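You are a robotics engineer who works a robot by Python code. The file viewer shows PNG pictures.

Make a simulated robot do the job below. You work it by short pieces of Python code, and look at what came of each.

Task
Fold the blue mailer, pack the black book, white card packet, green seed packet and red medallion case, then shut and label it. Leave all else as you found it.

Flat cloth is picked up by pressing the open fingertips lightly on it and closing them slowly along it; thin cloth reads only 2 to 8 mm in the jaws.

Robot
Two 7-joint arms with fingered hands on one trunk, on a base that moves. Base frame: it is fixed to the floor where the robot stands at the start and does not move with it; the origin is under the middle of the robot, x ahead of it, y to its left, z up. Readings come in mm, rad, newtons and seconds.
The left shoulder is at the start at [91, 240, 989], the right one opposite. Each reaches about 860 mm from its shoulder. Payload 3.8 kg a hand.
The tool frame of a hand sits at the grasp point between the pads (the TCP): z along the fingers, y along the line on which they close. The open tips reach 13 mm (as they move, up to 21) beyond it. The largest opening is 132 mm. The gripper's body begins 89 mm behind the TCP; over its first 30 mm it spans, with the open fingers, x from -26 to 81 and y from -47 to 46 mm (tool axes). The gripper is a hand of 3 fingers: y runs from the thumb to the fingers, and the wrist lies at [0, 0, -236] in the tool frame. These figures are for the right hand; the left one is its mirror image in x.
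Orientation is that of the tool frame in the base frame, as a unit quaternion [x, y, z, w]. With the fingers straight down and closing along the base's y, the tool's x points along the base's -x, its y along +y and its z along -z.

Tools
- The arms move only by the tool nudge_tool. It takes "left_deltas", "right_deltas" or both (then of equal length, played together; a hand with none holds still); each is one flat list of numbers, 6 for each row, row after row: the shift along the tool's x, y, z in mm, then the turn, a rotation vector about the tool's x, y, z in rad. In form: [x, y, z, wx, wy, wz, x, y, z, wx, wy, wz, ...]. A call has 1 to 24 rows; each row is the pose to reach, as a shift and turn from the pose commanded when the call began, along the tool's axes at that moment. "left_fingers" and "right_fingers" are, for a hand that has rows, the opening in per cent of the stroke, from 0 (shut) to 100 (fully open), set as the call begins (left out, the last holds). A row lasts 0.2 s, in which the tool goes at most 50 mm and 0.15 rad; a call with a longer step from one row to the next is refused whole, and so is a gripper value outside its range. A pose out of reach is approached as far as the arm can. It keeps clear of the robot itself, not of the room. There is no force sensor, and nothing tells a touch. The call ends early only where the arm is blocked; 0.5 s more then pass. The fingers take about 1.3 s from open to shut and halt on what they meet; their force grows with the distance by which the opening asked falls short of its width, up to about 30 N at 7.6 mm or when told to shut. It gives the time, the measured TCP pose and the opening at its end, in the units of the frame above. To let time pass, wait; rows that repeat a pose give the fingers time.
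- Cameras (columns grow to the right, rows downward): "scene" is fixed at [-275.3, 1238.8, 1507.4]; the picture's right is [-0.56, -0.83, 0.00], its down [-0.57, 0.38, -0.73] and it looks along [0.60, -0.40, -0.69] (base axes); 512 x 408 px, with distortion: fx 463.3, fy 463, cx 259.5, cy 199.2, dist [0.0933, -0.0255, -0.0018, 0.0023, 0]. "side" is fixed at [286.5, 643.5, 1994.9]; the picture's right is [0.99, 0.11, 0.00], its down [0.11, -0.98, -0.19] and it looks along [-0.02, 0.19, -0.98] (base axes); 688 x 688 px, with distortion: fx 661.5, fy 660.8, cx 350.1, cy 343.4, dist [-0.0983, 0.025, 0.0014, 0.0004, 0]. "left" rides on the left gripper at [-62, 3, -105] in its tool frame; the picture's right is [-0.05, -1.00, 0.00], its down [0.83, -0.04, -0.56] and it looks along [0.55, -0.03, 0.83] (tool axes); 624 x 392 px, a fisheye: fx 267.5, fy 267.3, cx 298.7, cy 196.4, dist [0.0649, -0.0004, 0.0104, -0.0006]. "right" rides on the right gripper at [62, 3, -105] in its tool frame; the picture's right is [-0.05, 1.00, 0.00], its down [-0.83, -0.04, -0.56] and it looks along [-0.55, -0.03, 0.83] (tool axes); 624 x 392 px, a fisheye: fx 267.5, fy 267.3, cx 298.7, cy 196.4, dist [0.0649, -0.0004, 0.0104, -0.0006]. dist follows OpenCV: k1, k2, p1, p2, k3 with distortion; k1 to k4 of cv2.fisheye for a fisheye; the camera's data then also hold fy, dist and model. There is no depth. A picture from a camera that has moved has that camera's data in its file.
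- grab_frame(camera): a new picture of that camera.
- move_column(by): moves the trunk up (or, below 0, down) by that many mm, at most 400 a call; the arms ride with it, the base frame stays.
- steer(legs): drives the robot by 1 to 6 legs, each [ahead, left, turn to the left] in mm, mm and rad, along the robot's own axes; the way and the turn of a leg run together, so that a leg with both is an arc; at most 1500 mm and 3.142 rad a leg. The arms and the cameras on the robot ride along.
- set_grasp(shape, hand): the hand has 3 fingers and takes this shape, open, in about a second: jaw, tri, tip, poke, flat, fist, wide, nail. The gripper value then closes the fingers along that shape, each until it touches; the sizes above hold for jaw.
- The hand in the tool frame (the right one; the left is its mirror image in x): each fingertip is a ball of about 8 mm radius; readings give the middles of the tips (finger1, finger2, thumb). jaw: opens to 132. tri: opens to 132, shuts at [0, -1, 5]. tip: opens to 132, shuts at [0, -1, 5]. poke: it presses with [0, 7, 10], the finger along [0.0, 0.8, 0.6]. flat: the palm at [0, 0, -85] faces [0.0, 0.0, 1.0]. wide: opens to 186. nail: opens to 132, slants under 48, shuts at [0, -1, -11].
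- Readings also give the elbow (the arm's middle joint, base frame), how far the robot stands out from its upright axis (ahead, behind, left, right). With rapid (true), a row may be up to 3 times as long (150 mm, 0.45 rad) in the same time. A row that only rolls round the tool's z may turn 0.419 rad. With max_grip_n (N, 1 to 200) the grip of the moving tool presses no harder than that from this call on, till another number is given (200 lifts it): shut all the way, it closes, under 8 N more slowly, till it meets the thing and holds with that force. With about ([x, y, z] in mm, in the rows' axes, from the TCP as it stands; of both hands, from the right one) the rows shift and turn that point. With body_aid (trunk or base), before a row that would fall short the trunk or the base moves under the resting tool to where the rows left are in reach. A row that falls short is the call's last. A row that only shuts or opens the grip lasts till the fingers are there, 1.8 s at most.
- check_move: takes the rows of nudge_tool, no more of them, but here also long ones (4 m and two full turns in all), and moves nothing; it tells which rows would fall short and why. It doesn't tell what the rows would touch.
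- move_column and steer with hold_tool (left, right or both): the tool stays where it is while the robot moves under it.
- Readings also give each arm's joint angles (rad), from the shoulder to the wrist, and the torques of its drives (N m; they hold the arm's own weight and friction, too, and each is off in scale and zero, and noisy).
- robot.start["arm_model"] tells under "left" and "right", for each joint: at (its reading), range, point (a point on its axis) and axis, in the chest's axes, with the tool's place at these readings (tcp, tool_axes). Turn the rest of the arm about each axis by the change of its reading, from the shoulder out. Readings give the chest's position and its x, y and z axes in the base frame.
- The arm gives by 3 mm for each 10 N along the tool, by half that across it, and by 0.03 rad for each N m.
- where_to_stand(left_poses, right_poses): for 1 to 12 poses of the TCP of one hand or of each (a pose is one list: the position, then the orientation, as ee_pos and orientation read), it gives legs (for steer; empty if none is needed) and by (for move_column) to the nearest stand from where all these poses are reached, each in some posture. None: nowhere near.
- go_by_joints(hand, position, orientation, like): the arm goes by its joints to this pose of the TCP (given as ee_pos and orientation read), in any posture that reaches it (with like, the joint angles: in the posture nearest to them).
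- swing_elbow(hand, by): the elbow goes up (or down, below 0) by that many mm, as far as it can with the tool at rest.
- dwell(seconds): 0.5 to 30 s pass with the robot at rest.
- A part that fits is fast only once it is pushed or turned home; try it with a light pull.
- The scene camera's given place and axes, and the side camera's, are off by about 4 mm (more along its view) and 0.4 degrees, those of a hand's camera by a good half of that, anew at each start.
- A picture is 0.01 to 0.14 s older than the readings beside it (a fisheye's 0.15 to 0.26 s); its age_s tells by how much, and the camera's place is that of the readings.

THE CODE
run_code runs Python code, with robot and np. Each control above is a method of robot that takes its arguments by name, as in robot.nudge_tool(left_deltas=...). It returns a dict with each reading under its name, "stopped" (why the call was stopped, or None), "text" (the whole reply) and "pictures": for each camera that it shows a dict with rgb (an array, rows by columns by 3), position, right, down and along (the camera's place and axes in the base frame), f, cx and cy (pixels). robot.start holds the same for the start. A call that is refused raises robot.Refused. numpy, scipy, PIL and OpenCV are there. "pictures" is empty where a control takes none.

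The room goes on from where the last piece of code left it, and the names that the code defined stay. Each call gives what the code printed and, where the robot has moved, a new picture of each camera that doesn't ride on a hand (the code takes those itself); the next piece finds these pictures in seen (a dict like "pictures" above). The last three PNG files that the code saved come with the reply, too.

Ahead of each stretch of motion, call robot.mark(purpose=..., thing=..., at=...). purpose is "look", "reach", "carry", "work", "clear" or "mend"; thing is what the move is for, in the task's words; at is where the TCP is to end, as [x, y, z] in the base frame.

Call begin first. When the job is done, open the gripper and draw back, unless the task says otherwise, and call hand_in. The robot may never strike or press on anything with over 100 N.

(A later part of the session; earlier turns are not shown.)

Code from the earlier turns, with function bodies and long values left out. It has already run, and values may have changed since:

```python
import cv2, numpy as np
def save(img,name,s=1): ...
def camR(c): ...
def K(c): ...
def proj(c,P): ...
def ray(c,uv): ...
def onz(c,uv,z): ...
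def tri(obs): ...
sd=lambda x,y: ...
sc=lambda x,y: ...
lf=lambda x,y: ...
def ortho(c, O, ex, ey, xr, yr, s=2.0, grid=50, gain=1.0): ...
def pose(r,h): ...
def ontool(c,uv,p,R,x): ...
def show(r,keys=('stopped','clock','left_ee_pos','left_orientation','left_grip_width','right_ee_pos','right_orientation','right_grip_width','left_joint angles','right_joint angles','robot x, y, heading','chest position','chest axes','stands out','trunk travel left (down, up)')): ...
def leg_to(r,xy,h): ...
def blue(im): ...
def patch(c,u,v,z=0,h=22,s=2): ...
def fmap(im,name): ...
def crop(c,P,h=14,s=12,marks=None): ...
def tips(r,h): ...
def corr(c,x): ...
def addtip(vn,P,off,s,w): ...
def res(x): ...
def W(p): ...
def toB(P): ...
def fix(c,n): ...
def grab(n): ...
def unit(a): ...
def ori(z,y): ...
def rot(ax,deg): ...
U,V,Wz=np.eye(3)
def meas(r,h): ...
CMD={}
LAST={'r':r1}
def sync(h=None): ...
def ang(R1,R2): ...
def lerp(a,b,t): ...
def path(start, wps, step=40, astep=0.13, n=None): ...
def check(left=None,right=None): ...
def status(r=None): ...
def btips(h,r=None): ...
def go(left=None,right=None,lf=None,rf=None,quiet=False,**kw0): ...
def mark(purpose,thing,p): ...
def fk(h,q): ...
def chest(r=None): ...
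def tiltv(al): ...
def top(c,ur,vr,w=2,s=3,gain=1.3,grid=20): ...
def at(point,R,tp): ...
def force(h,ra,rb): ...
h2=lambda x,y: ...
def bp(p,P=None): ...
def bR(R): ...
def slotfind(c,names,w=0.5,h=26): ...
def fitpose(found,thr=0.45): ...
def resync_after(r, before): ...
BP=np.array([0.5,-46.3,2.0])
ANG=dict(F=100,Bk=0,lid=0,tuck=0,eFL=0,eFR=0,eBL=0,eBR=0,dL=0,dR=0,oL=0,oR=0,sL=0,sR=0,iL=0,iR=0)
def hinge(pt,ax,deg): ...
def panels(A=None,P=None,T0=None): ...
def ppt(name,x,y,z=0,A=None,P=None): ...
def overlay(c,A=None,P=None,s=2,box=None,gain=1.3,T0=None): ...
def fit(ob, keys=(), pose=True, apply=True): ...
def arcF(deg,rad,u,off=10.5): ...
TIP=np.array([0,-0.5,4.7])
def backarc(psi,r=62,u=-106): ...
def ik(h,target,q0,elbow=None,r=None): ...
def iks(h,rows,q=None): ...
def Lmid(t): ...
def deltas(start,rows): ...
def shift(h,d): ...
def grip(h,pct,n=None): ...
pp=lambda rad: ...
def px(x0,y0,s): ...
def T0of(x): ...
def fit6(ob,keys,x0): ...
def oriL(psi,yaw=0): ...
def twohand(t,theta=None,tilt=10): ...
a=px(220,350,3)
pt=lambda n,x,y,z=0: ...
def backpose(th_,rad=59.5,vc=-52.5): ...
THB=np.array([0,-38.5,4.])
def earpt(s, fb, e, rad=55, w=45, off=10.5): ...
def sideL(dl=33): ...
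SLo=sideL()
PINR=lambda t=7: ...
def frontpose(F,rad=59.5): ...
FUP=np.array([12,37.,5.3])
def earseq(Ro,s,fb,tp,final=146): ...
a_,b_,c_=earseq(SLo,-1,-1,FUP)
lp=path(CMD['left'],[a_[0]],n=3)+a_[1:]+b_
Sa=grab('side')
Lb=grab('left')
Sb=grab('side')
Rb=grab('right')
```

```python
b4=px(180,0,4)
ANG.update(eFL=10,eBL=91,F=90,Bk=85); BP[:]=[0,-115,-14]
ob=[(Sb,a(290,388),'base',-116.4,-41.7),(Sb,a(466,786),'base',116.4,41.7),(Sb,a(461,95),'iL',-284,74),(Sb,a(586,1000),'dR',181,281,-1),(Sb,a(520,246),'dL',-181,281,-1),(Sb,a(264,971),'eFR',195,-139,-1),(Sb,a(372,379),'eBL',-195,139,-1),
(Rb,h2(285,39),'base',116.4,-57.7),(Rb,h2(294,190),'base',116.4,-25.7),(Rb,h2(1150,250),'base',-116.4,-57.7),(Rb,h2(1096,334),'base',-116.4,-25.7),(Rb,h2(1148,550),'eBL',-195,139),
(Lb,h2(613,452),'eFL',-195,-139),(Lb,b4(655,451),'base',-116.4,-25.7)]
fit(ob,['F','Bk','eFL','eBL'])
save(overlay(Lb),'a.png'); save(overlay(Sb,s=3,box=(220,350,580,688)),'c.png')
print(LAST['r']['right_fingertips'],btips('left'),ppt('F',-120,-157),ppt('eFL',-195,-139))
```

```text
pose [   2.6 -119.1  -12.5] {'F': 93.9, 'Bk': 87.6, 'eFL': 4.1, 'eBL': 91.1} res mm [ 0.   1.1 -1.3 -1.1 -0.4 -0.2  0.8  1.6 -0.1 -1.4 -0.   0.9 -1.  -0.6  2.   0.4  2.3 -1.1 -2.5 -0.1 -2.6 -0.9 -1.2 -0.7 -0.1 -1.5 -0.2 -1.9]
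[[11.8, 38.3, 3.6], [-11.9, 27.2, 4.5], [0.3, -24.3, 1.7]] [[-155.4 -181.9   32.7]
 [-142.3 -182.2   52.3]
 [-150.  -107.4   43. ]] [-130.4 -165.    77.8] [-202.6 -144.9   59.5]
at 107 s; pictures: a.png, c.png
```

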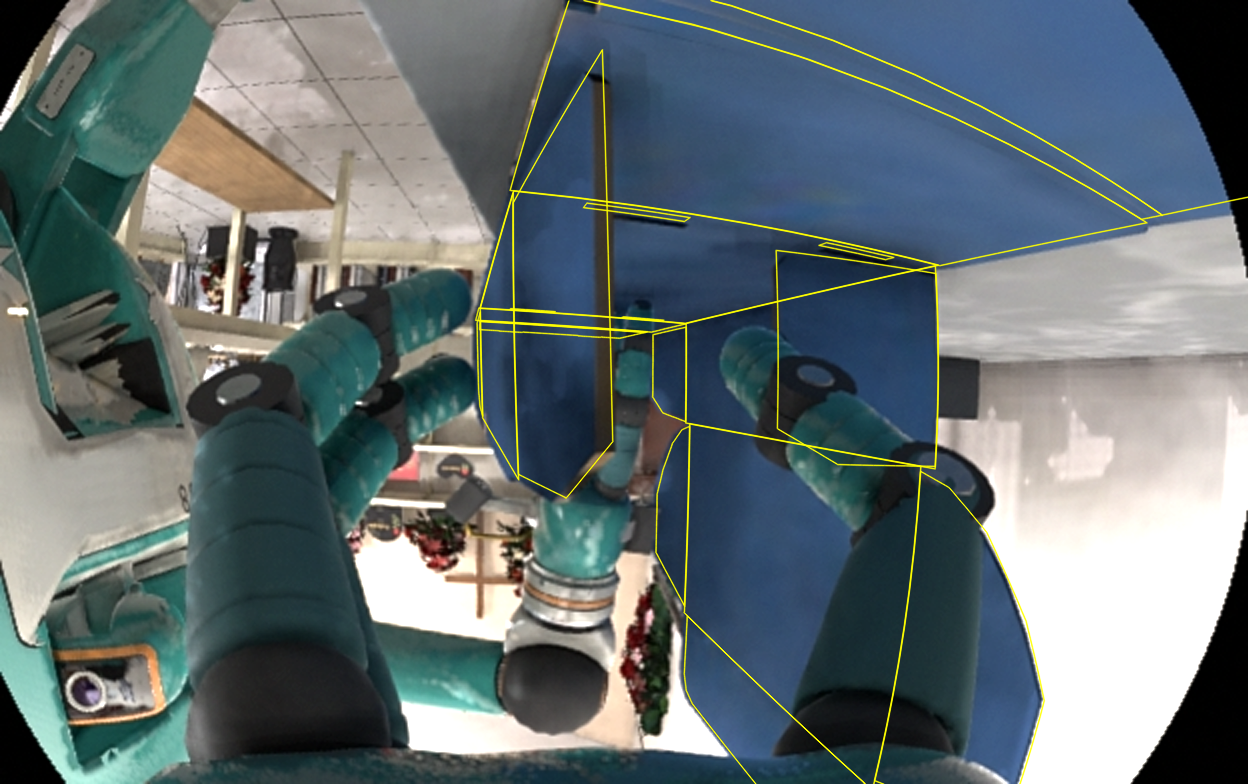

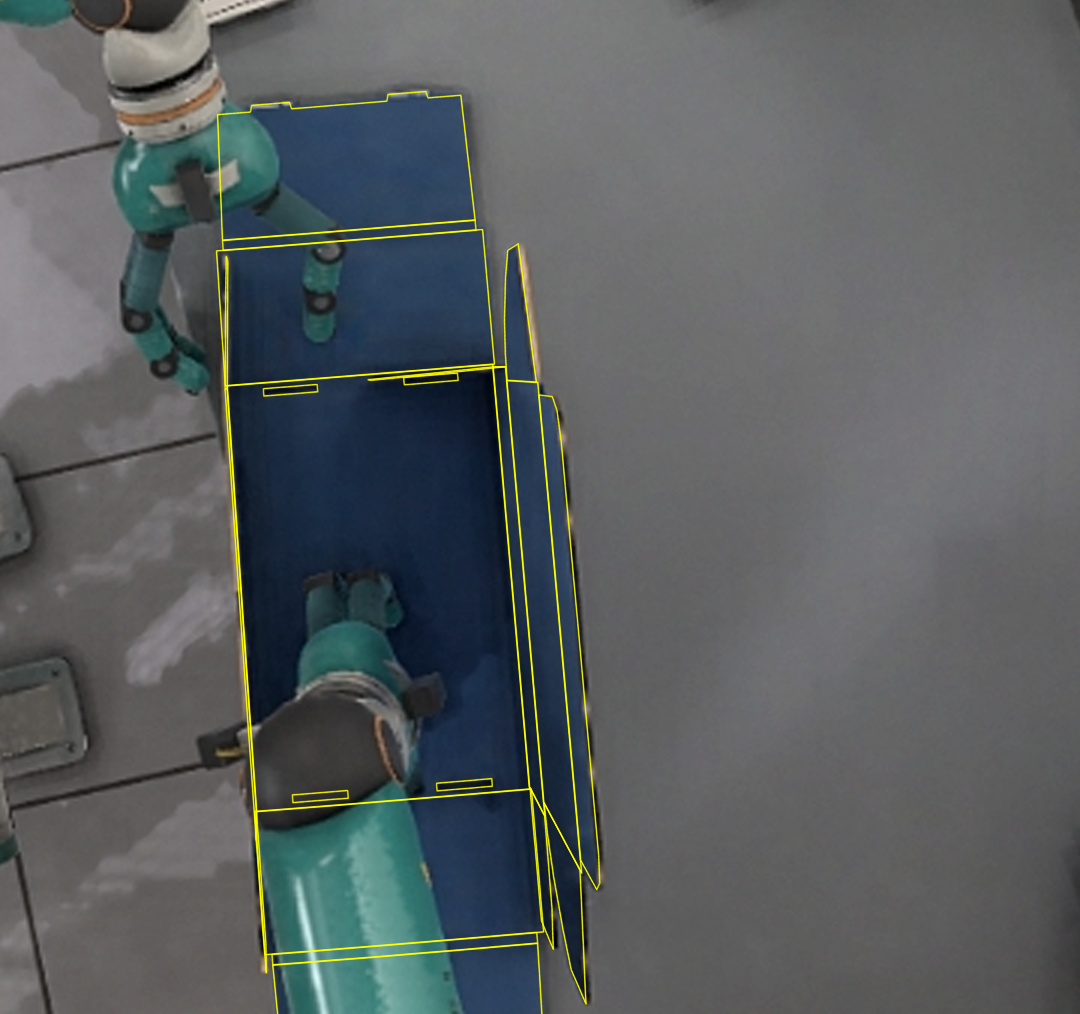

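```python
def frontpose(F,rad=46,dl=42):
    a_=np.radians(F); p=bp([-104,-79-rad*np.cos(a_)-1.2*np.sin(a_),rad*np.sin(a_)-1.2*np.cos(a_)])
    psi=180-F; b_=np.radians(psi); er=np.array([0,np.cos(b_),np.sin(b_)]); n=np.array([0,np.sin(b_),-np.cos(b_)])
    return at(p,bR(ori(U-er*np.tan(np.radians(dl)),-n)),TIP)
shift('left',(-0.5,-1.5,0.8))
fp=frontpose(92)
mark('mend','blue mailer',fp[0])
lp=path(CMD['left'],[fp],n=4)
rp=path(CMD['right'],[(CMD['right'][0]+[0,0,14],CMD['right'][1]),(bp([36,8,26]),PINR())],n=4)
r=go(lp,rp,lf=14); rfree=r; print(r['right_joint torques'],r['right_fingertips'])
r=grip('left',0,18)
BP0=BP.copy(); BP1=np.array([-1,-143.5,0.0]); lp=[];rp=[]
for t in (0.12,0.3,0.5,0.7,0.88,1):
    BP[:]=BP0+(BP1-BP0)*t; lp.append(frontpose(92-8*t)); rp.append((bp([34,10,26]),PINR(5)))
r=go(lp,rp,rf=86); rfree=r; print(r['right_joint torques'],r['right_fingertips'])
ANG.update(F=84); Sb=grab('side'); Rb=grab('right')
save(overlay(Rb),'b.png'); save(overlay(Sb,s=3,box=(220,350,580,688)),'c.png')
```

```text
left p [-120.2 -173.2   46.9] err [-0.8 -0.3 -2.3] aerr [0.2 0.  0. ] g 20.8 q 0.71 0.89 -0.33 1.90 -1.41 1.45 0.55 elb [-454. -371.  139.]
right p [  39.1 -118.5   26.2] err [-0.4  0.5  0.2] aerr [ 0.3 -0.2  0.5] g 55.8 q 2.06 0.69 -1.85 1.85 1.54 -1.07 0.23 elb [ 290. -191.  409.]
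[15.43, 4.79, 4.85, -1.55, -0.1, 0.07, 0.02] [[11.2, 35.7, 5.2], [-12.2, 34.6, 4.8], [0.4, -37.7, 4.7]]
grip left None 0.0 [[-12.2, 7.6, 3.9], [11.8, 6.0, 4.9], [1.1, -8.3, 3.9]] 109.7
left p [-109.  -229.9   47.6] err [-0.6 -0.6 -1.1] aerr [ 0.3 -0.   0.5] g 0.0 q 0.40 0.94 -0.22 2.31 -1.68 1.19 0.79 elb [-483. -456.  129.]
right p [  33.4 -133.1   26.6] err [0.4 0.4 0.6] aerr [0.  0.  0.2] g 113.7 q 2.06 0.69 -1.84 1.88 1.57 -1.04 0.02 elb [ 291. -188.  408.]
[14.76, 4.64, 5.77, -1.3, -0.1, 0.16, -0.01] [[12.0, 64.0, 4.9], [-11.1, 65.1, 5.5], [0.9, -65.2, 3.7]]
at 111 s; pictures: scene, side, b.png, c.png
```

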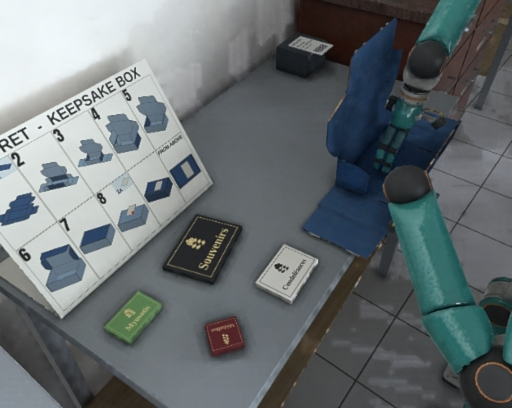

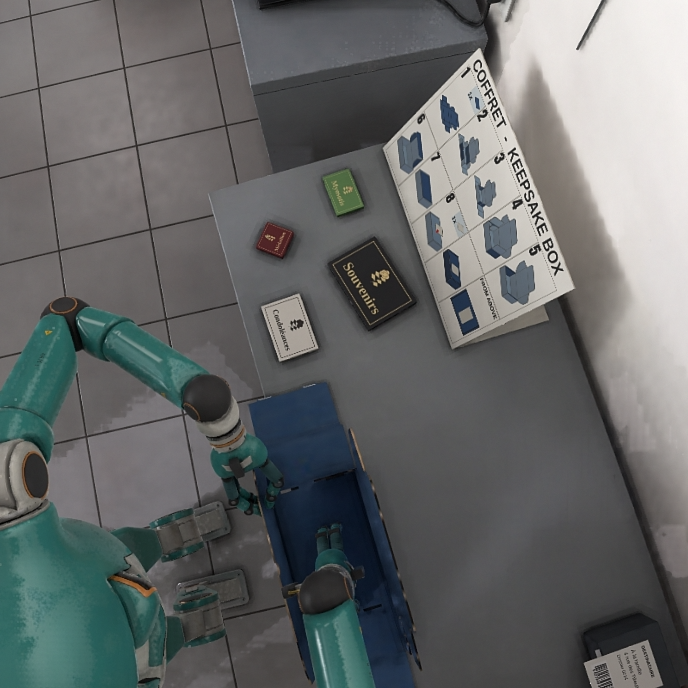

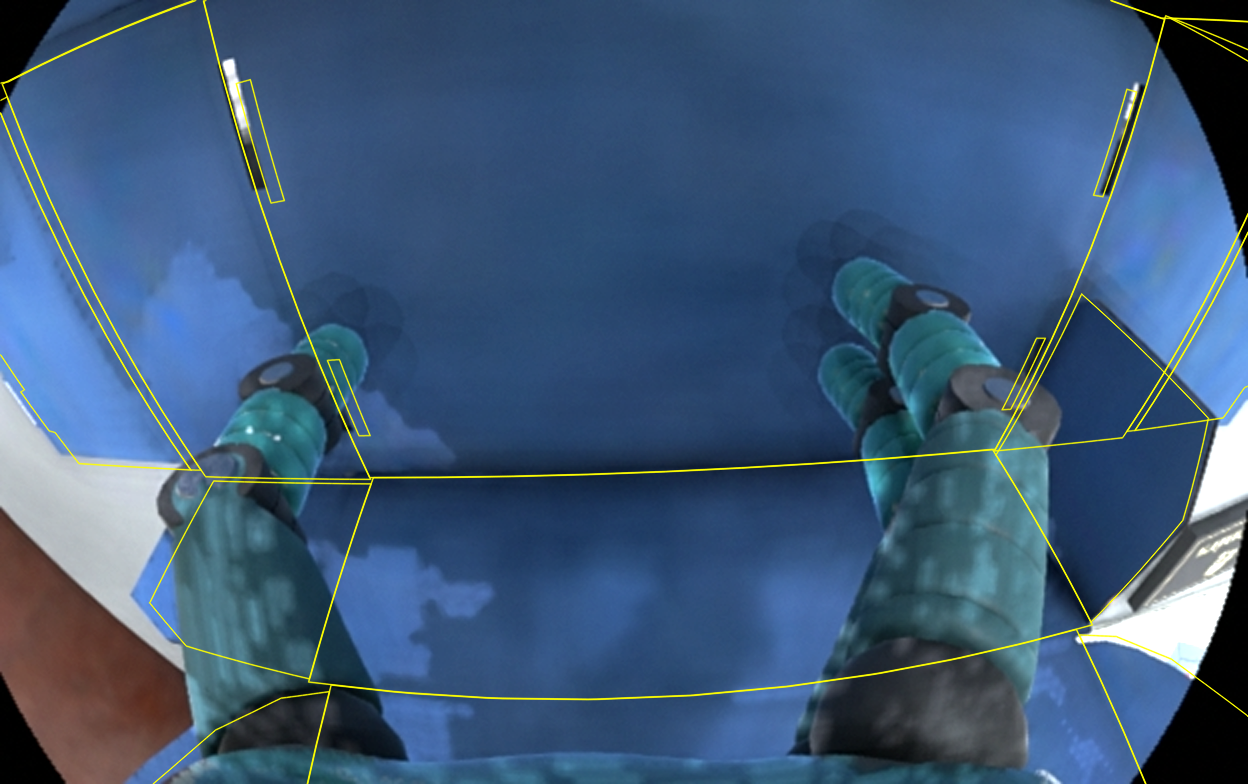

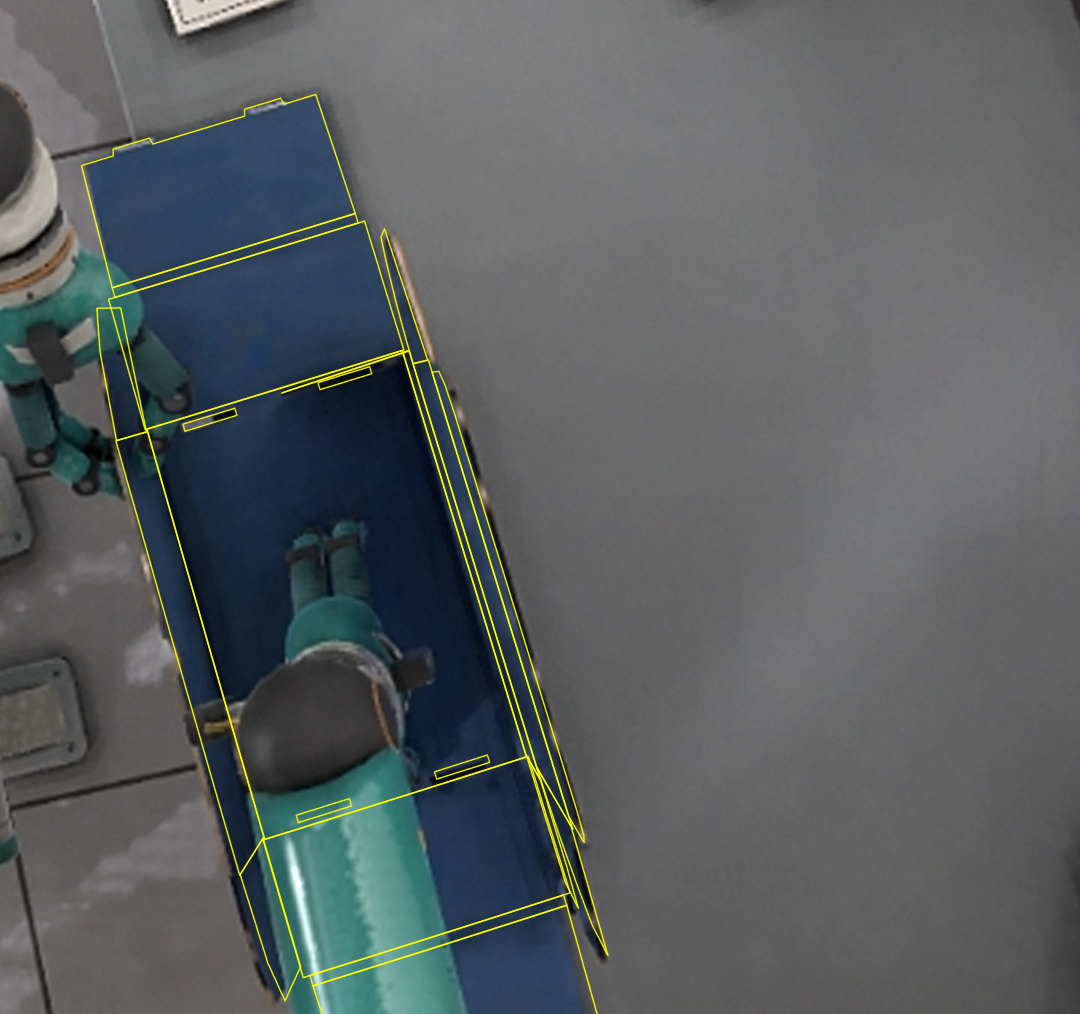

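```python
mark('mend','blue mailer',bp([34,10,4]))
rp=[(bp([34,10,w]),PINR(3)) for w in (17,12,8,4)]
lp=[frontpose(84)]*4
r=go(lp,rp); print(force('right',rfree,r),r['right_fingertips'],btips('right'))
r=go([frontpose(78),frontpose(78)],lf=45)
Sb=grab('side'); Rb=grab('right'); Lb=grab('left')
BP[:]=[0,-144.3,-0.7]
save(overlay(Lb),'a.png'); save(overlay(Rb),'b.png'); save(overlay(Sb,s=3,box=(220,350,580,688)),'c.png')
```

```text
left p [-109.2 -228.5   46.4] err [-0.7  0.8 -2.3] aerr [0.2 0.  0.2] g 0.0 q 0.40 0.94 -0.23 2.31 -1.68 1.19 0.78 elb [-481. -459.  129.]
right p [  30.4 -133.6   13.8] err [-2.6 -0.1  9.8] aerr [-0.1  0.6  0.2] g 112.4 q 2.02 0.68 -1.84 1.83 1.59 -1.03 -0.03 elb [ 289. -185.  394.]
[ 2.7 -3.7 23.1] [[12.0, 64.0, 4.9], [-11.1, 65.1, 5.5], [-0.1, -67.2, 2.4]] [[ -33.6 -145.6    8.9]
 [ -34.8 -122.5    9.5]
 [  97.6 -133.1   10.7]]
left p [-108.3 -232.5   46.2] err [ 0.2  1.9 -1.5] aerr [0.1 0.2 0.1] g 59.1 q 0.33 0.95 -0.21 2.37 -1.75 1.13 0.74 elb [-488. -472.  129.]
right p [  32.2 -133.4   14.4] err [-0.8  0.1 10.4] aerr [-0.   0.3  0.3] g 114.0 q 2.02 0.68 -1.84 1.83 1.60 -1.04 -0.03 elb [ 289. -185.  394.]
at 114 s; pictures: scene, side, a.png, b.png, c.png
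```

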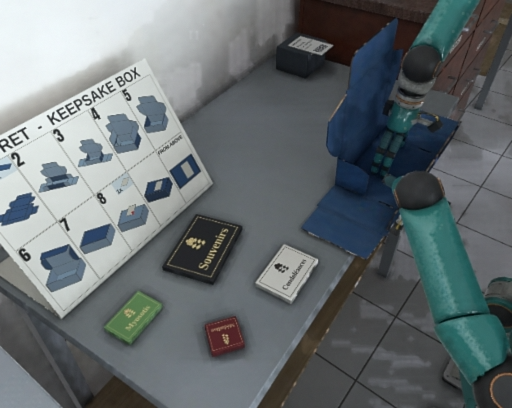

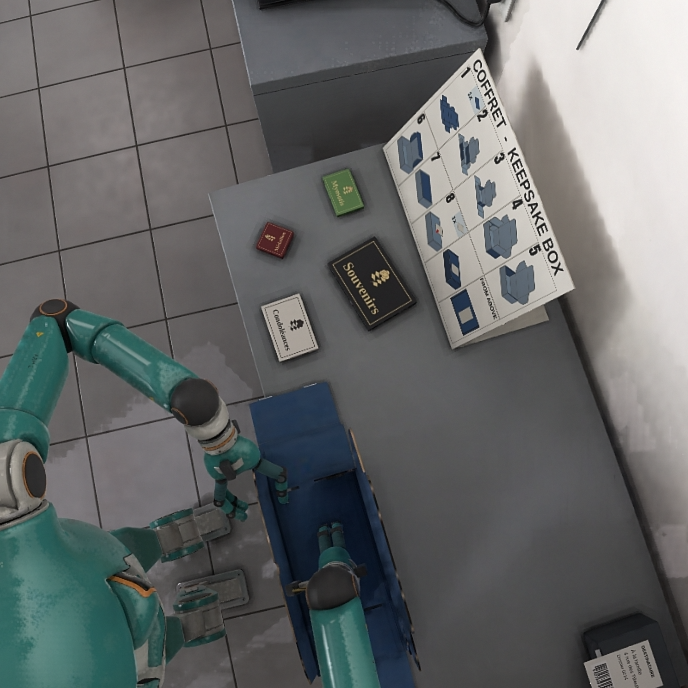

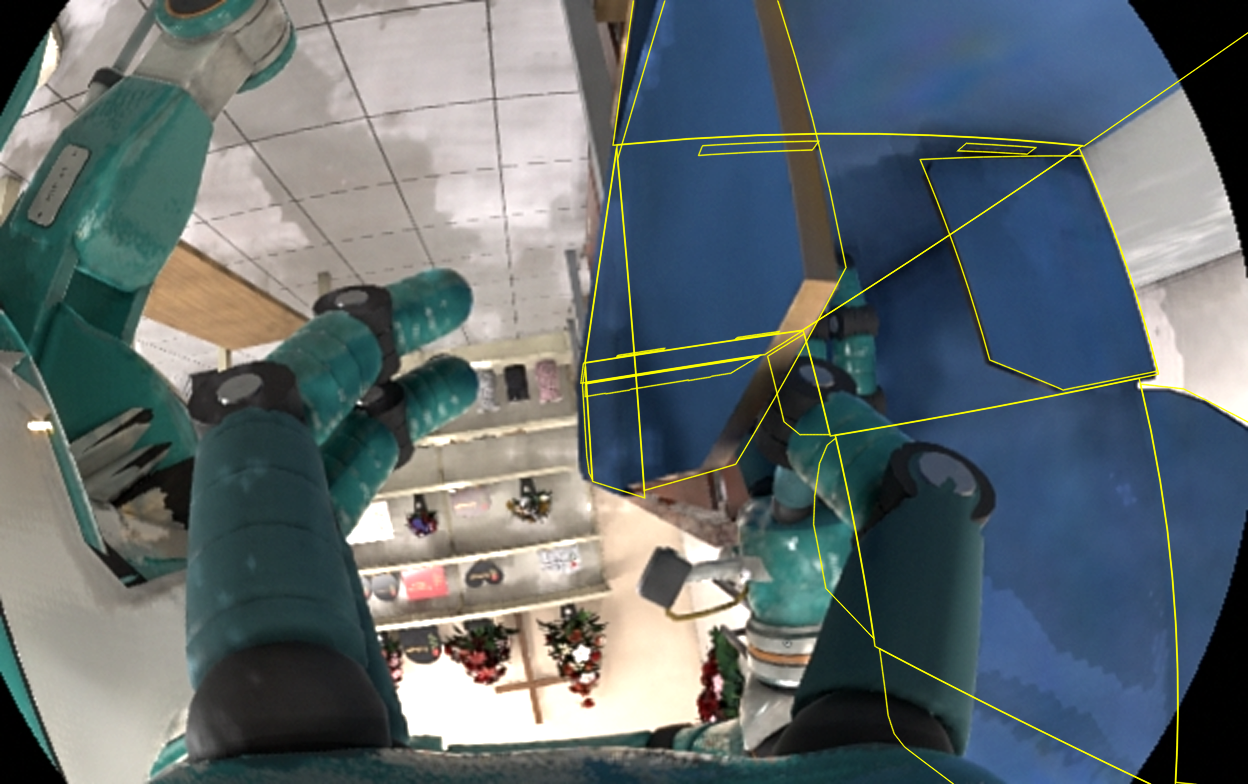

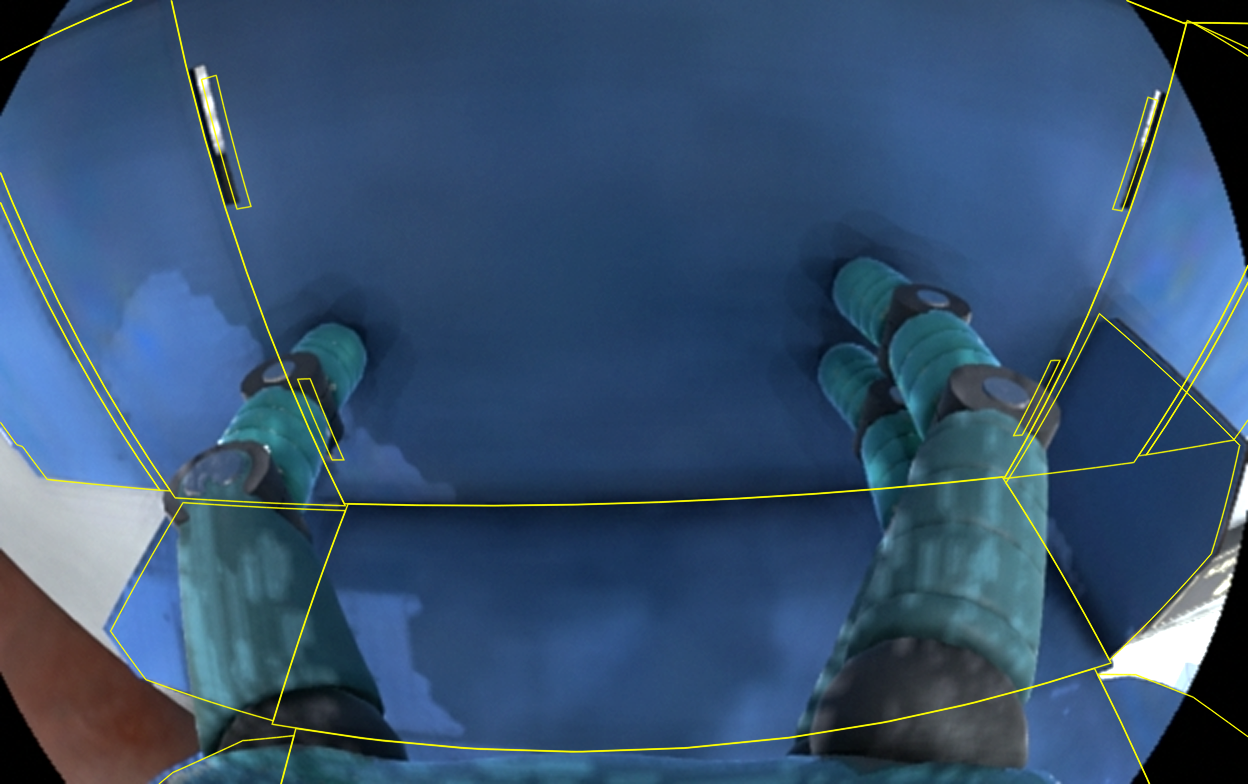

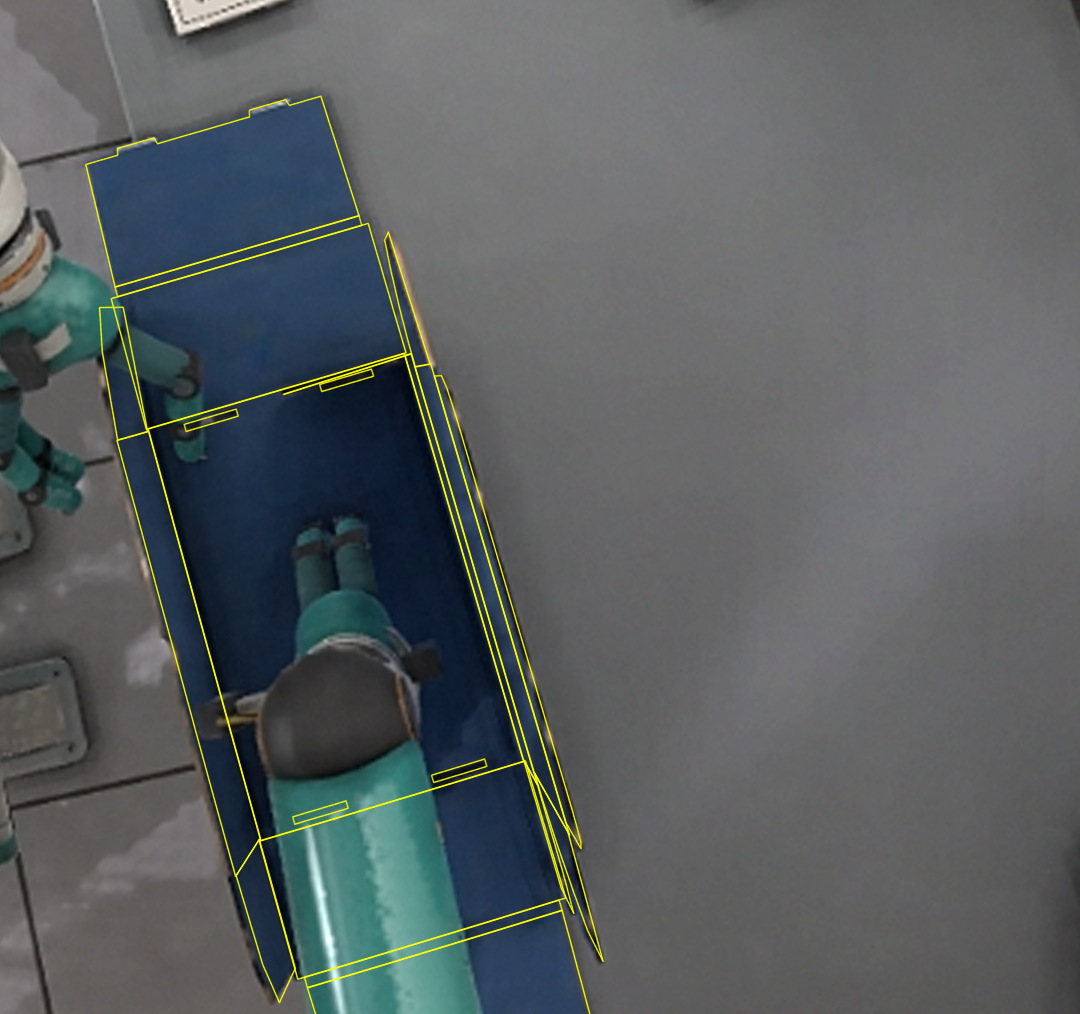

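```python
ANG.update(F=83); shift('left',(0,0.5,-1.3))
SLo=sideL(50)
def earangle(ball,s,fb):
    q=rot(Wz,-BP[2])@(ball-[BP[0],BP[1],0]); du=s*q[0]-120.5; dv=79-fb*q[1]
    return np.degrees(np.arctan2(dv,du)+np.arcsin(10.5/np.hypot(du,dv)))%360
a_=[at(earpt(-1,-1,e,rad=rd,w=34),SLo,FUP) for e,rd in ((-14,55),(4,56),(20,56),(36,55),(52,53),(68,50),(82,46),(94,43))]
lp=path(CMD['left'],[a_[0]],n=4)+a_[1:]
check(lp)
mark('work','blue mailer',lp[-1][0])
r=go(lp); Lb=grab('left'); Sb=grab('side')
ANG.update(eFL=94); save(overlay(Lb),'a.png'); save(overlay(Sb,s=3,box=(220,350,580,688)),'c.png')
for u in (-88,-85,-82,-79,-76):
    for v in (-39,-37,-35):
        t=at(bp([u,v,34]),SLo,FUP); print(u,v,round(earangle(bp([u,v,34]),-1,-1)),round(earangle(t[0]+SLo@THB,-1,1)),end=' | ')
```

```text
every row is in reach
left fingertips at the last pose, as now bent (base frame): [[176.0, 628.0, 821.0], [183.0, 611.0, 837.0], [250.0, 649.0, 830.0]]
left p [-141.5 -140.1   31.4] err [-0.9  0.8  1.1] aerr [0.4 0.2 0.1] g 58.5 q 0.70 0.94 -0.34 1.95 -1.59 1.37 0.73 elb [-465. -375.  149.]
right p [  31.8 -133.3   14.6] err [-1.2  0.2 10.6] aerr [-0.   0.2  0.3] g 114.3 q 2.02 0.68 -1.84 1.83 1.60 -1.04 -0.03 elb [ 289. -188.  400.]
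-88 -39 141 130 | -88 -37 139 132 | -88 -35 138 134 | -85 -39 143 133 | -85 -37 141 135 | -85 -35 140 137 | -82 -39 145 136 | -82 -37 143 137 | -82 -35 142 139 | -79 -39 147 138 | -79 -37 145 140 | -79 -35 143 141 | -76 -39 148 140 | -76 -37 147 142 | -76 -35 145 144 |
at 117 s; pictures: scene, side, a.png, c.png
```

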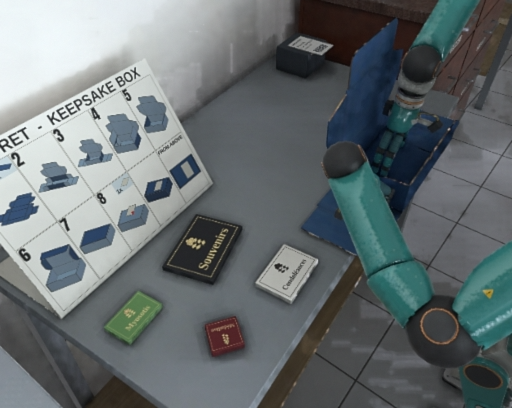

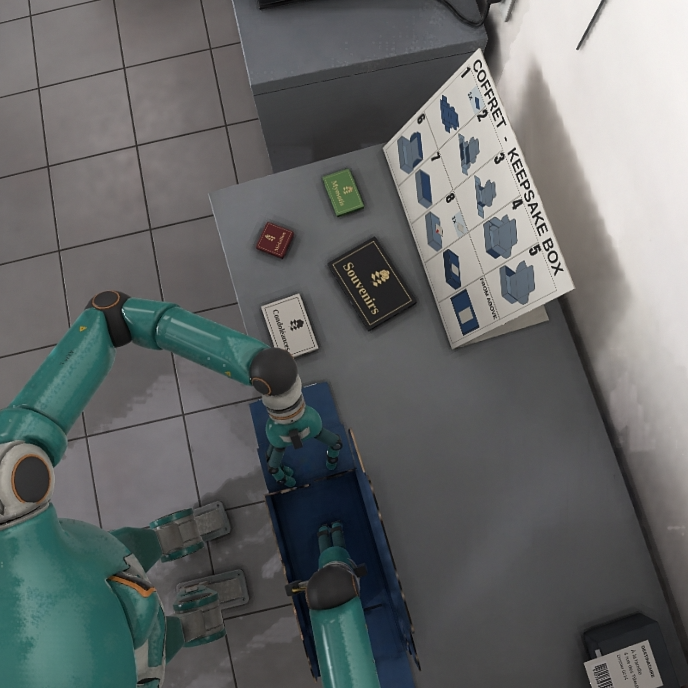

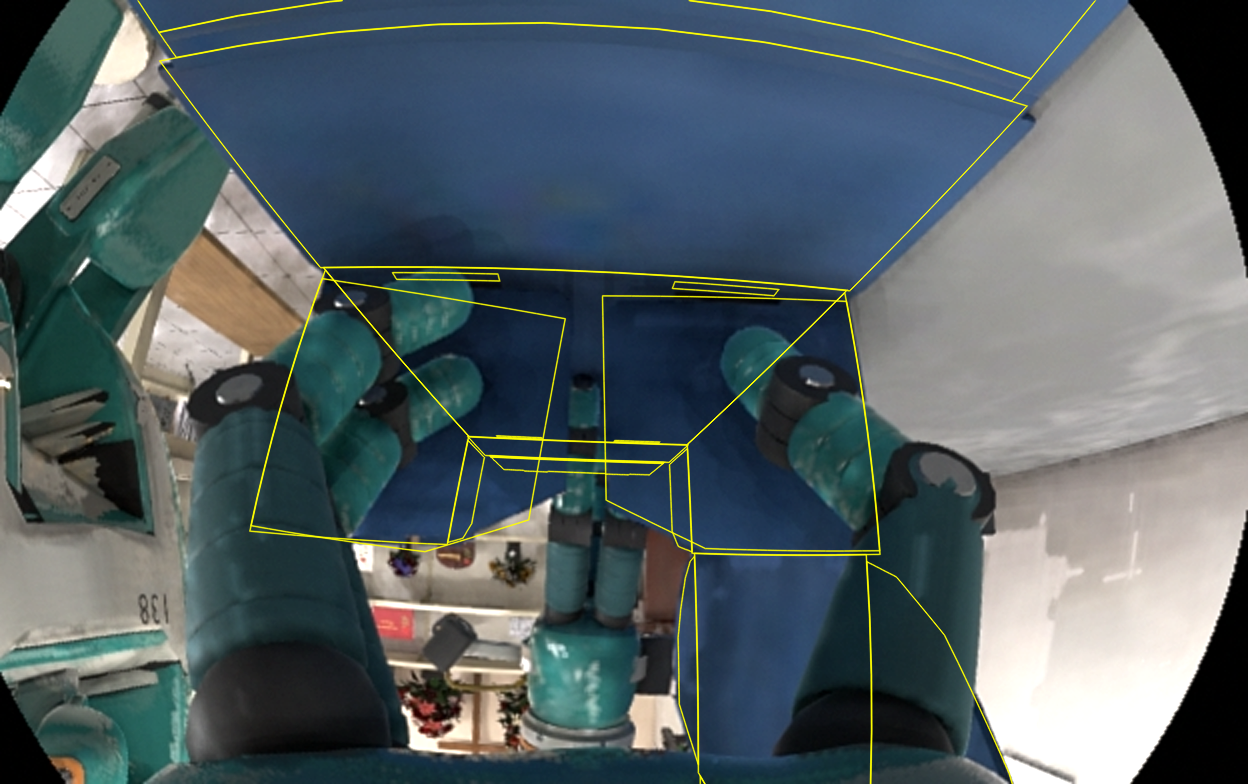

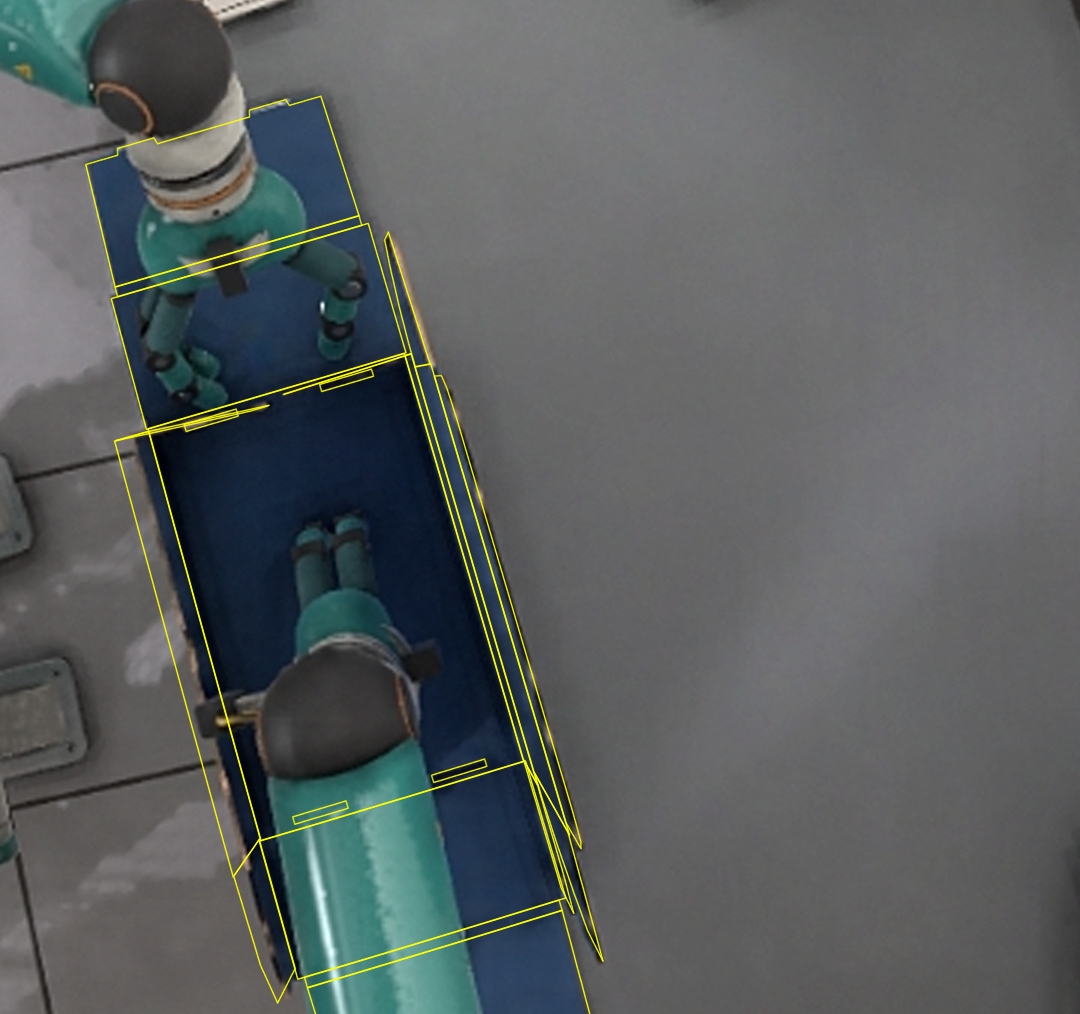

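```python
ANG.update(F=91)
p0=earpt(-1,-1,94,rad=43,w=34); pe=bp([-76,-36,34])
lp=[at(p0+(pe-p0)*t,SLo,FUP) for t in (0.25,0.5,0.72,0.88,1,1)]
mark('work','blue mailer',lp[-1][0])
r=go(lp); Sa=grab('side')
lp=[at(p0+(pe-p0)*t,SLo,FUP) for t in (0.75,0.4,0.05,-0.4)]
mark('clear','blue mailer',lp[-1][0])
r=go(lp); Lb=grab('left'); Sb=grab('side'); Rb=grab('right')
ANG.update(eFL=146,eBL=143,F=85,Bk=86); save(overlay(Sa,s=4,box=(230,400,430,600),gain=2),'a.png')
ANG.update(eFL=95,eBL=93); save(overlay(Lb),'b.png'); save(np.hstack([overlay(Sb,s=5,box=(240,440,400,540),gain=2),np.clip(cv2.resize(Sb['rgb'][440:540,240:400],None,fx=5,fy=5,interpolation=cv2.INTER_CUBIC)*2.5,0,255).astype(np.uint8)]),'c.png')
```

```text
left p [ -91.6 -141.5   31.6] err [-3.   0.7  1.3] aerr [0.4 0.2 0.1] g 57.8 q 0.78 0.85 -0.43 1.97 -1.69 1.35 0.85 elb [-440. -351.  138.]
right p [  32.1 -133.2   14.4] err [-0.9  0.3 10.4] aerr [0.  0.5 0.4] g 114.0 q 2.02 0.68 -1.84 1.83 1.59 -1.03 -0.03 elb [ 292. -187.  397.]
left p [-163.7 -138.6   32.1] err [-2.4  1.8  1.8] aerr [ 0.5 -0.   0.3] g 56.5 q 0.67 0.97 -0.29 1.92 -1.55 1.38 0.67 elb [-477. -383.  148.]
right p [  32.3 -133.2   14.1] err [-0.7  0.3 10.1] aerr [0.  0.4 0.3] g 113.3 q 2.02 0.68 -1.84 1.83 1.59 -1.04 -0.03 elb [ 291. -187.  396.]
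at 120 s; pictures: scene, side, a.png, b.png, c.png
```

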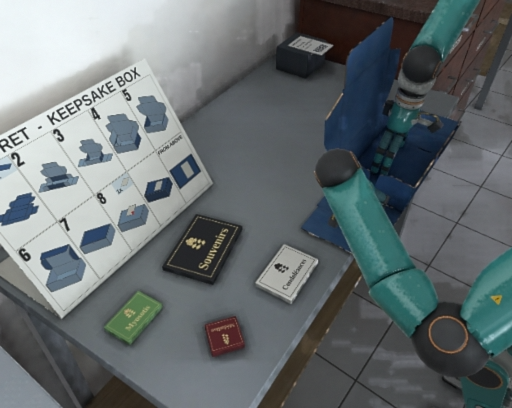

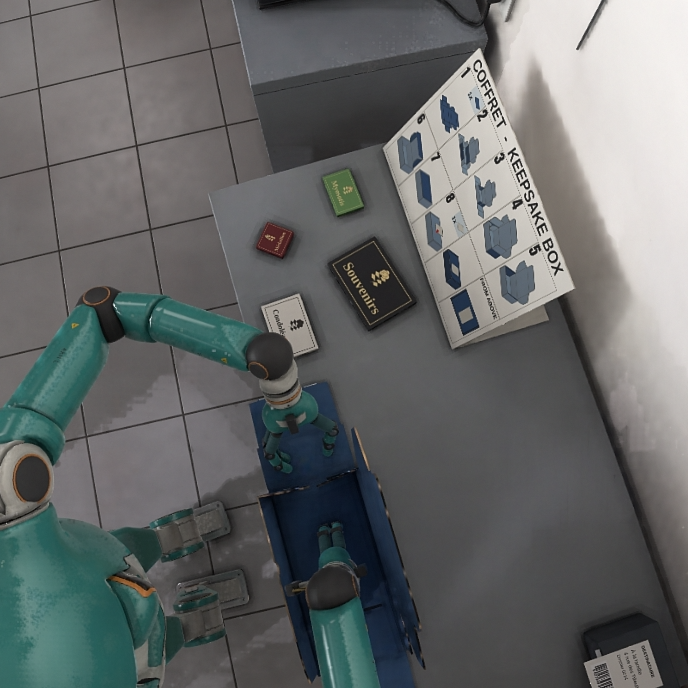

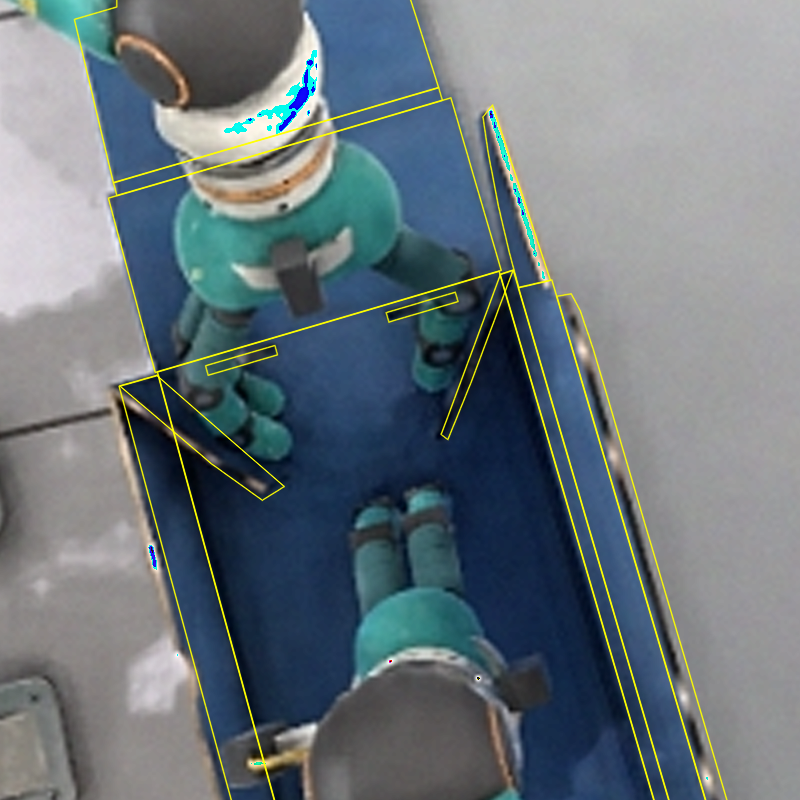

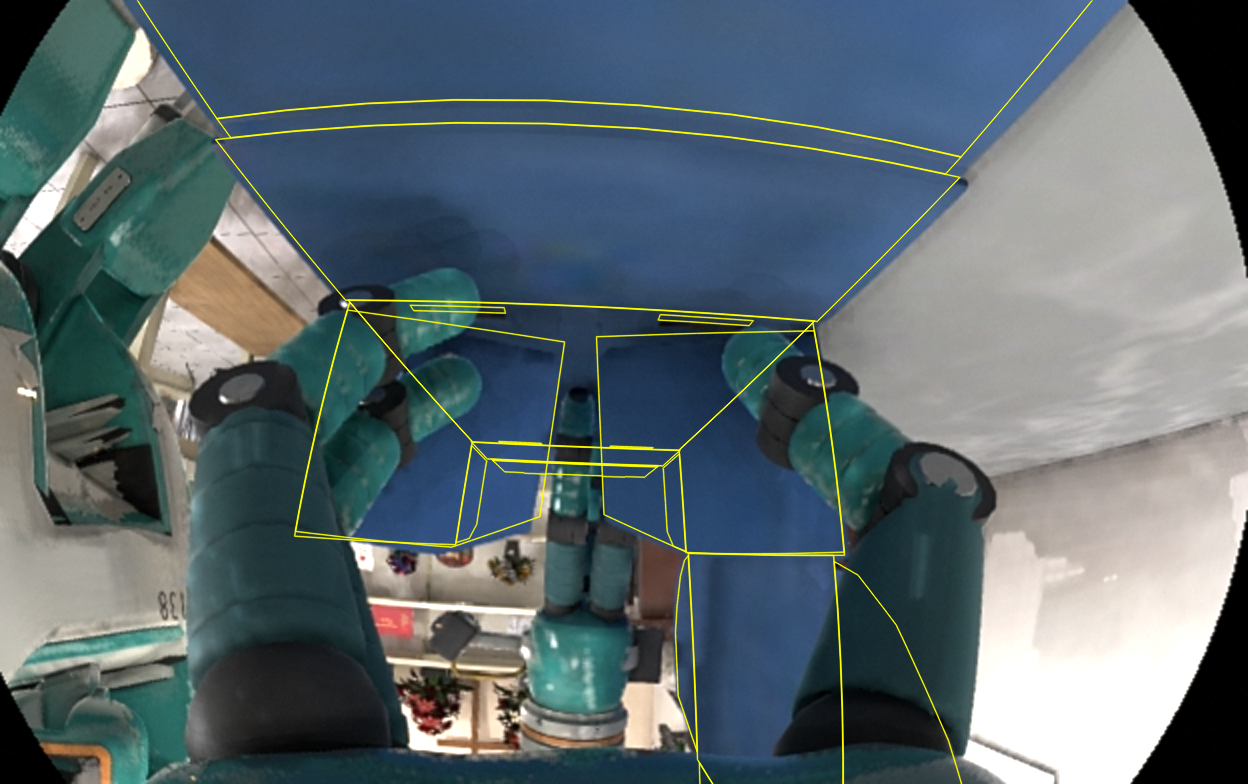

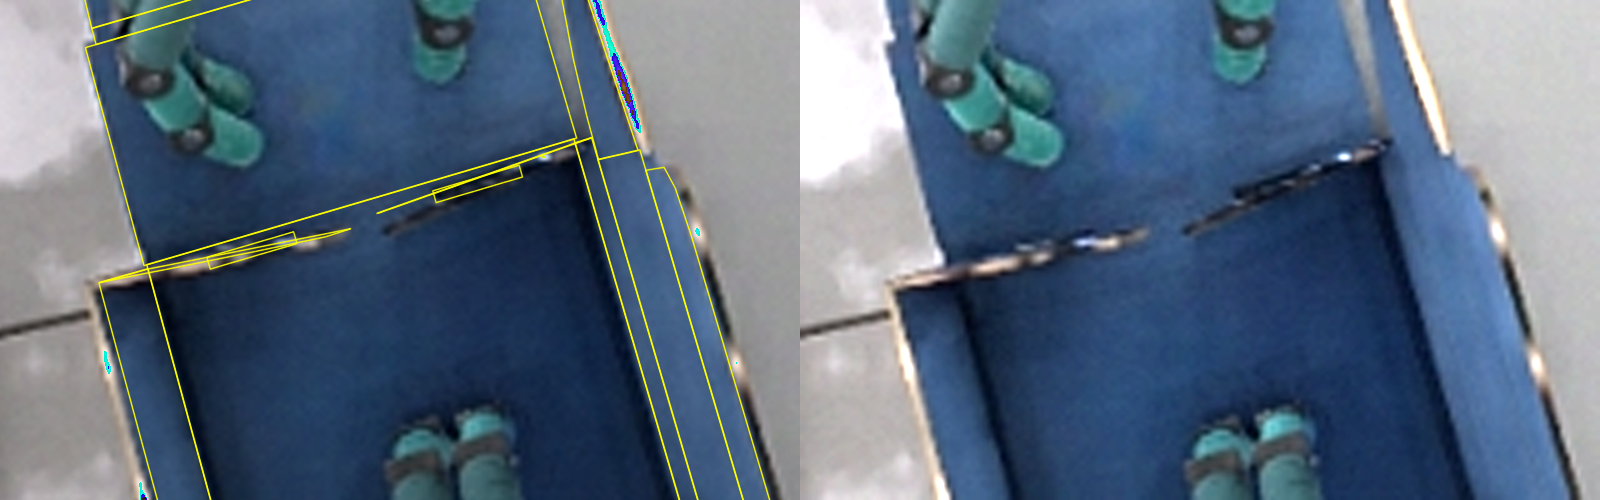

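```python
ANG.update(eFL=96,eBL=98,F=83.5,Bk=85); shift('left',(-1.5,1.2,1.4))
FM=np.array([0,33.4,4.8]); TH=np.array([0,-34.4,4.1])
def rollR(s,tau,yaw=0):
    t=np.radians(tau); return bR(rot(Wz,-s*yaw)@ori([-s*np.sin(t),0,-np.cos(t)],[-s*np.cos(t),0,np.sin(t)]))
def flapF(A_,phi,d,off=10.5):
    e=lambda g:np.array([np.cos(np.radians(g)),np.sin(np.radians(g))])
    return np.array([122,0])+80*e(A_)+6*e(A_+phi/2)+d*e(A_+phi)+off*e(A_+phi-90)
def rollpose(s,xw,v,tau,yaw=0,tp=FM): return at(bp([s*xw[0],v,xw[1]]),rollR(s,tau,yaw),tp)
def rollplan(s,vh):
    pre=[rollpose(s,(300,-18),vh-6,72,12),rollpose(s,(284,-29),vh-2,72,12),rollpose(s,(270,-34),vh,72,12)]
    up=[rollpose(s,flapF(A_,ph,d,off),v,tau,yaw) for A_,ph,d,off,v,tau,yaw in [
        (4,2,62,28,vh,72,12),(10,6,61,25,vh,71,12),(18,12,60,21,vh,68,11),(27,17,59,17,vh,65,8),(37,24,58,13,vh+3,61,4),(47,29,57,11,vh+16,56,0),
        (58,30,56,10.5,-38,51,0),(69,30,55,10.5,-22,46,0),(80,31,55,10.5,-10,42,0),(90,33,54,10.5,-5,38,0),(90,47,52,10.5,-5,35,0),(90,61,50,10.5,-5,32,0),(90,75,48,10.5,-5,28,0)]]
    dn=[rollpose(s,(133,tw),-5,tau,tp=TH) for tw,tau in ((66,25),(60,20),(53,15),(46,10),(40,7),(36,5))]
    return pre,up,dn
vh=-71.5
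pre,up,dn=rollplan(-1,vh)
for t in pre+up+dn: print(np.round(t[0]+t[1]@FM),np.round(t[0]+t[1]@TH),np.round(t[0]+t[1]@[0,0,-236]),np.round(t[0]+t[1]@[12,33.4,4.8]))
midR=lerp((0,SLo),(0,pre[0][1]),0.5)[1]
lp=path(CMD['left'],[((-225,-165,75),lerp((0,SLo),(0,pre[0][1]),0.3)[1]),((-300,-222,66),lerp((0,SLo),(0,pre[0][1]),0.72)[1]),(pre[0][0]+[-8,-6,45],pre[0][1]),pre[0]],step=35,astep=0.14)+pre[1:]
print(len(lp)); check(lp[1::3]+pre[2:]+up[::2]+dn[::2]+dn[-1:])
```

```text
[-301. -218.  -18.] [-322. -222.  -82.] [-536. -265.   25.] [-303. -206.  -18.]
[-285. -214.  -29.] [-306. -219.  -93.] [-520. -261.   14.] [-287. -203.  -29.]
[-271. -212.  -34.] [-292. -217.  -98.] [-506. -259.    9.] [-273. -201.  -34.]
[-273. -212.  -15.] [-294. -217.  -80.] [-508. -259.   27.] [-276. -201.  -15.]
[-273. -212.    8.] [-295. -217.  -56.] [-507. -259.   55.] [-275. -201.    8.]
[-267. -213.   39.] [-293. -217.  -24.] [-499. -255.   98.] [-269. -201.   39.]
[-253. -213.   69.] [-282. -216.    7.] [-484. -242.  140.] [-255. -201.   69.]
[-230. -210.   97.] [-264. -212.   38.] [-457. -223.  185.] [-231. -198.   97.]
[-205. -197.  116.] [-243. -197.   61.] [-423. -195.  223.] [-204. -185.  116.]
[-179. -180.  129.] [-222. -180.   77.] [-387. -178.  255.] [-179. -168.  129.]
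[-153. -164.  137.] [-201. -164.   88.] [-350. -162.  280.] [-153. -152.  137.]
[-126. -153.  140.] [-176. -152.   95.] [-311. -150.  296.] [-125. -141.  140.]
[-100. -148.  137.] [-154. -147.   96.] [-274. -146.  306.] [-100. -136.  137.]
[ -89. -148.  129.] [-145. -148.   90.] [-254. -146.  307.] [ -89. -136.  129.]
[ -80. -148.  119.] [-138. -148.   83.] [-236. -146.  305.] [ -80. -136.  119.]
[ -75. -148.  107.] [-135. -148.   76.] [-217. -147.  304.] [ -75. -136.  107.]
[ -71. -148.   94.] [-133. -148.   66.] [-203. -147.  298.] [ -71. -136.   94.]
[ -69. -148.   83.] [-133. -148.   60.] [-183. -147.  297.] [ -69. -136.   83.]
[ -67. -148.   70.] [-133. -148.   53.] [-162. -147.  294.] [ -67. -136.   70.]
[ -66. -148.   57.] [-133. -148.   46.] [-141. -148.  288.] [ -66. -136.   57.]
[ -66. -148.   48.] [-133. -148.   40.] [-128. -148.  283.] [ -66. -136.   48.]
[ -65. -149.   41.] [-133. -148.   36.] [-120. -148.  278.] [ -65. -137.   41.]
16
every row is in reach
left fingertips at the last pose, as now bent (base frame): [[225.0, 556.0, 843.0], [247.0, 565.0, 843.0], [208.0, 628.0, 837.0]]
at 120 s; pictures: scene, side
```

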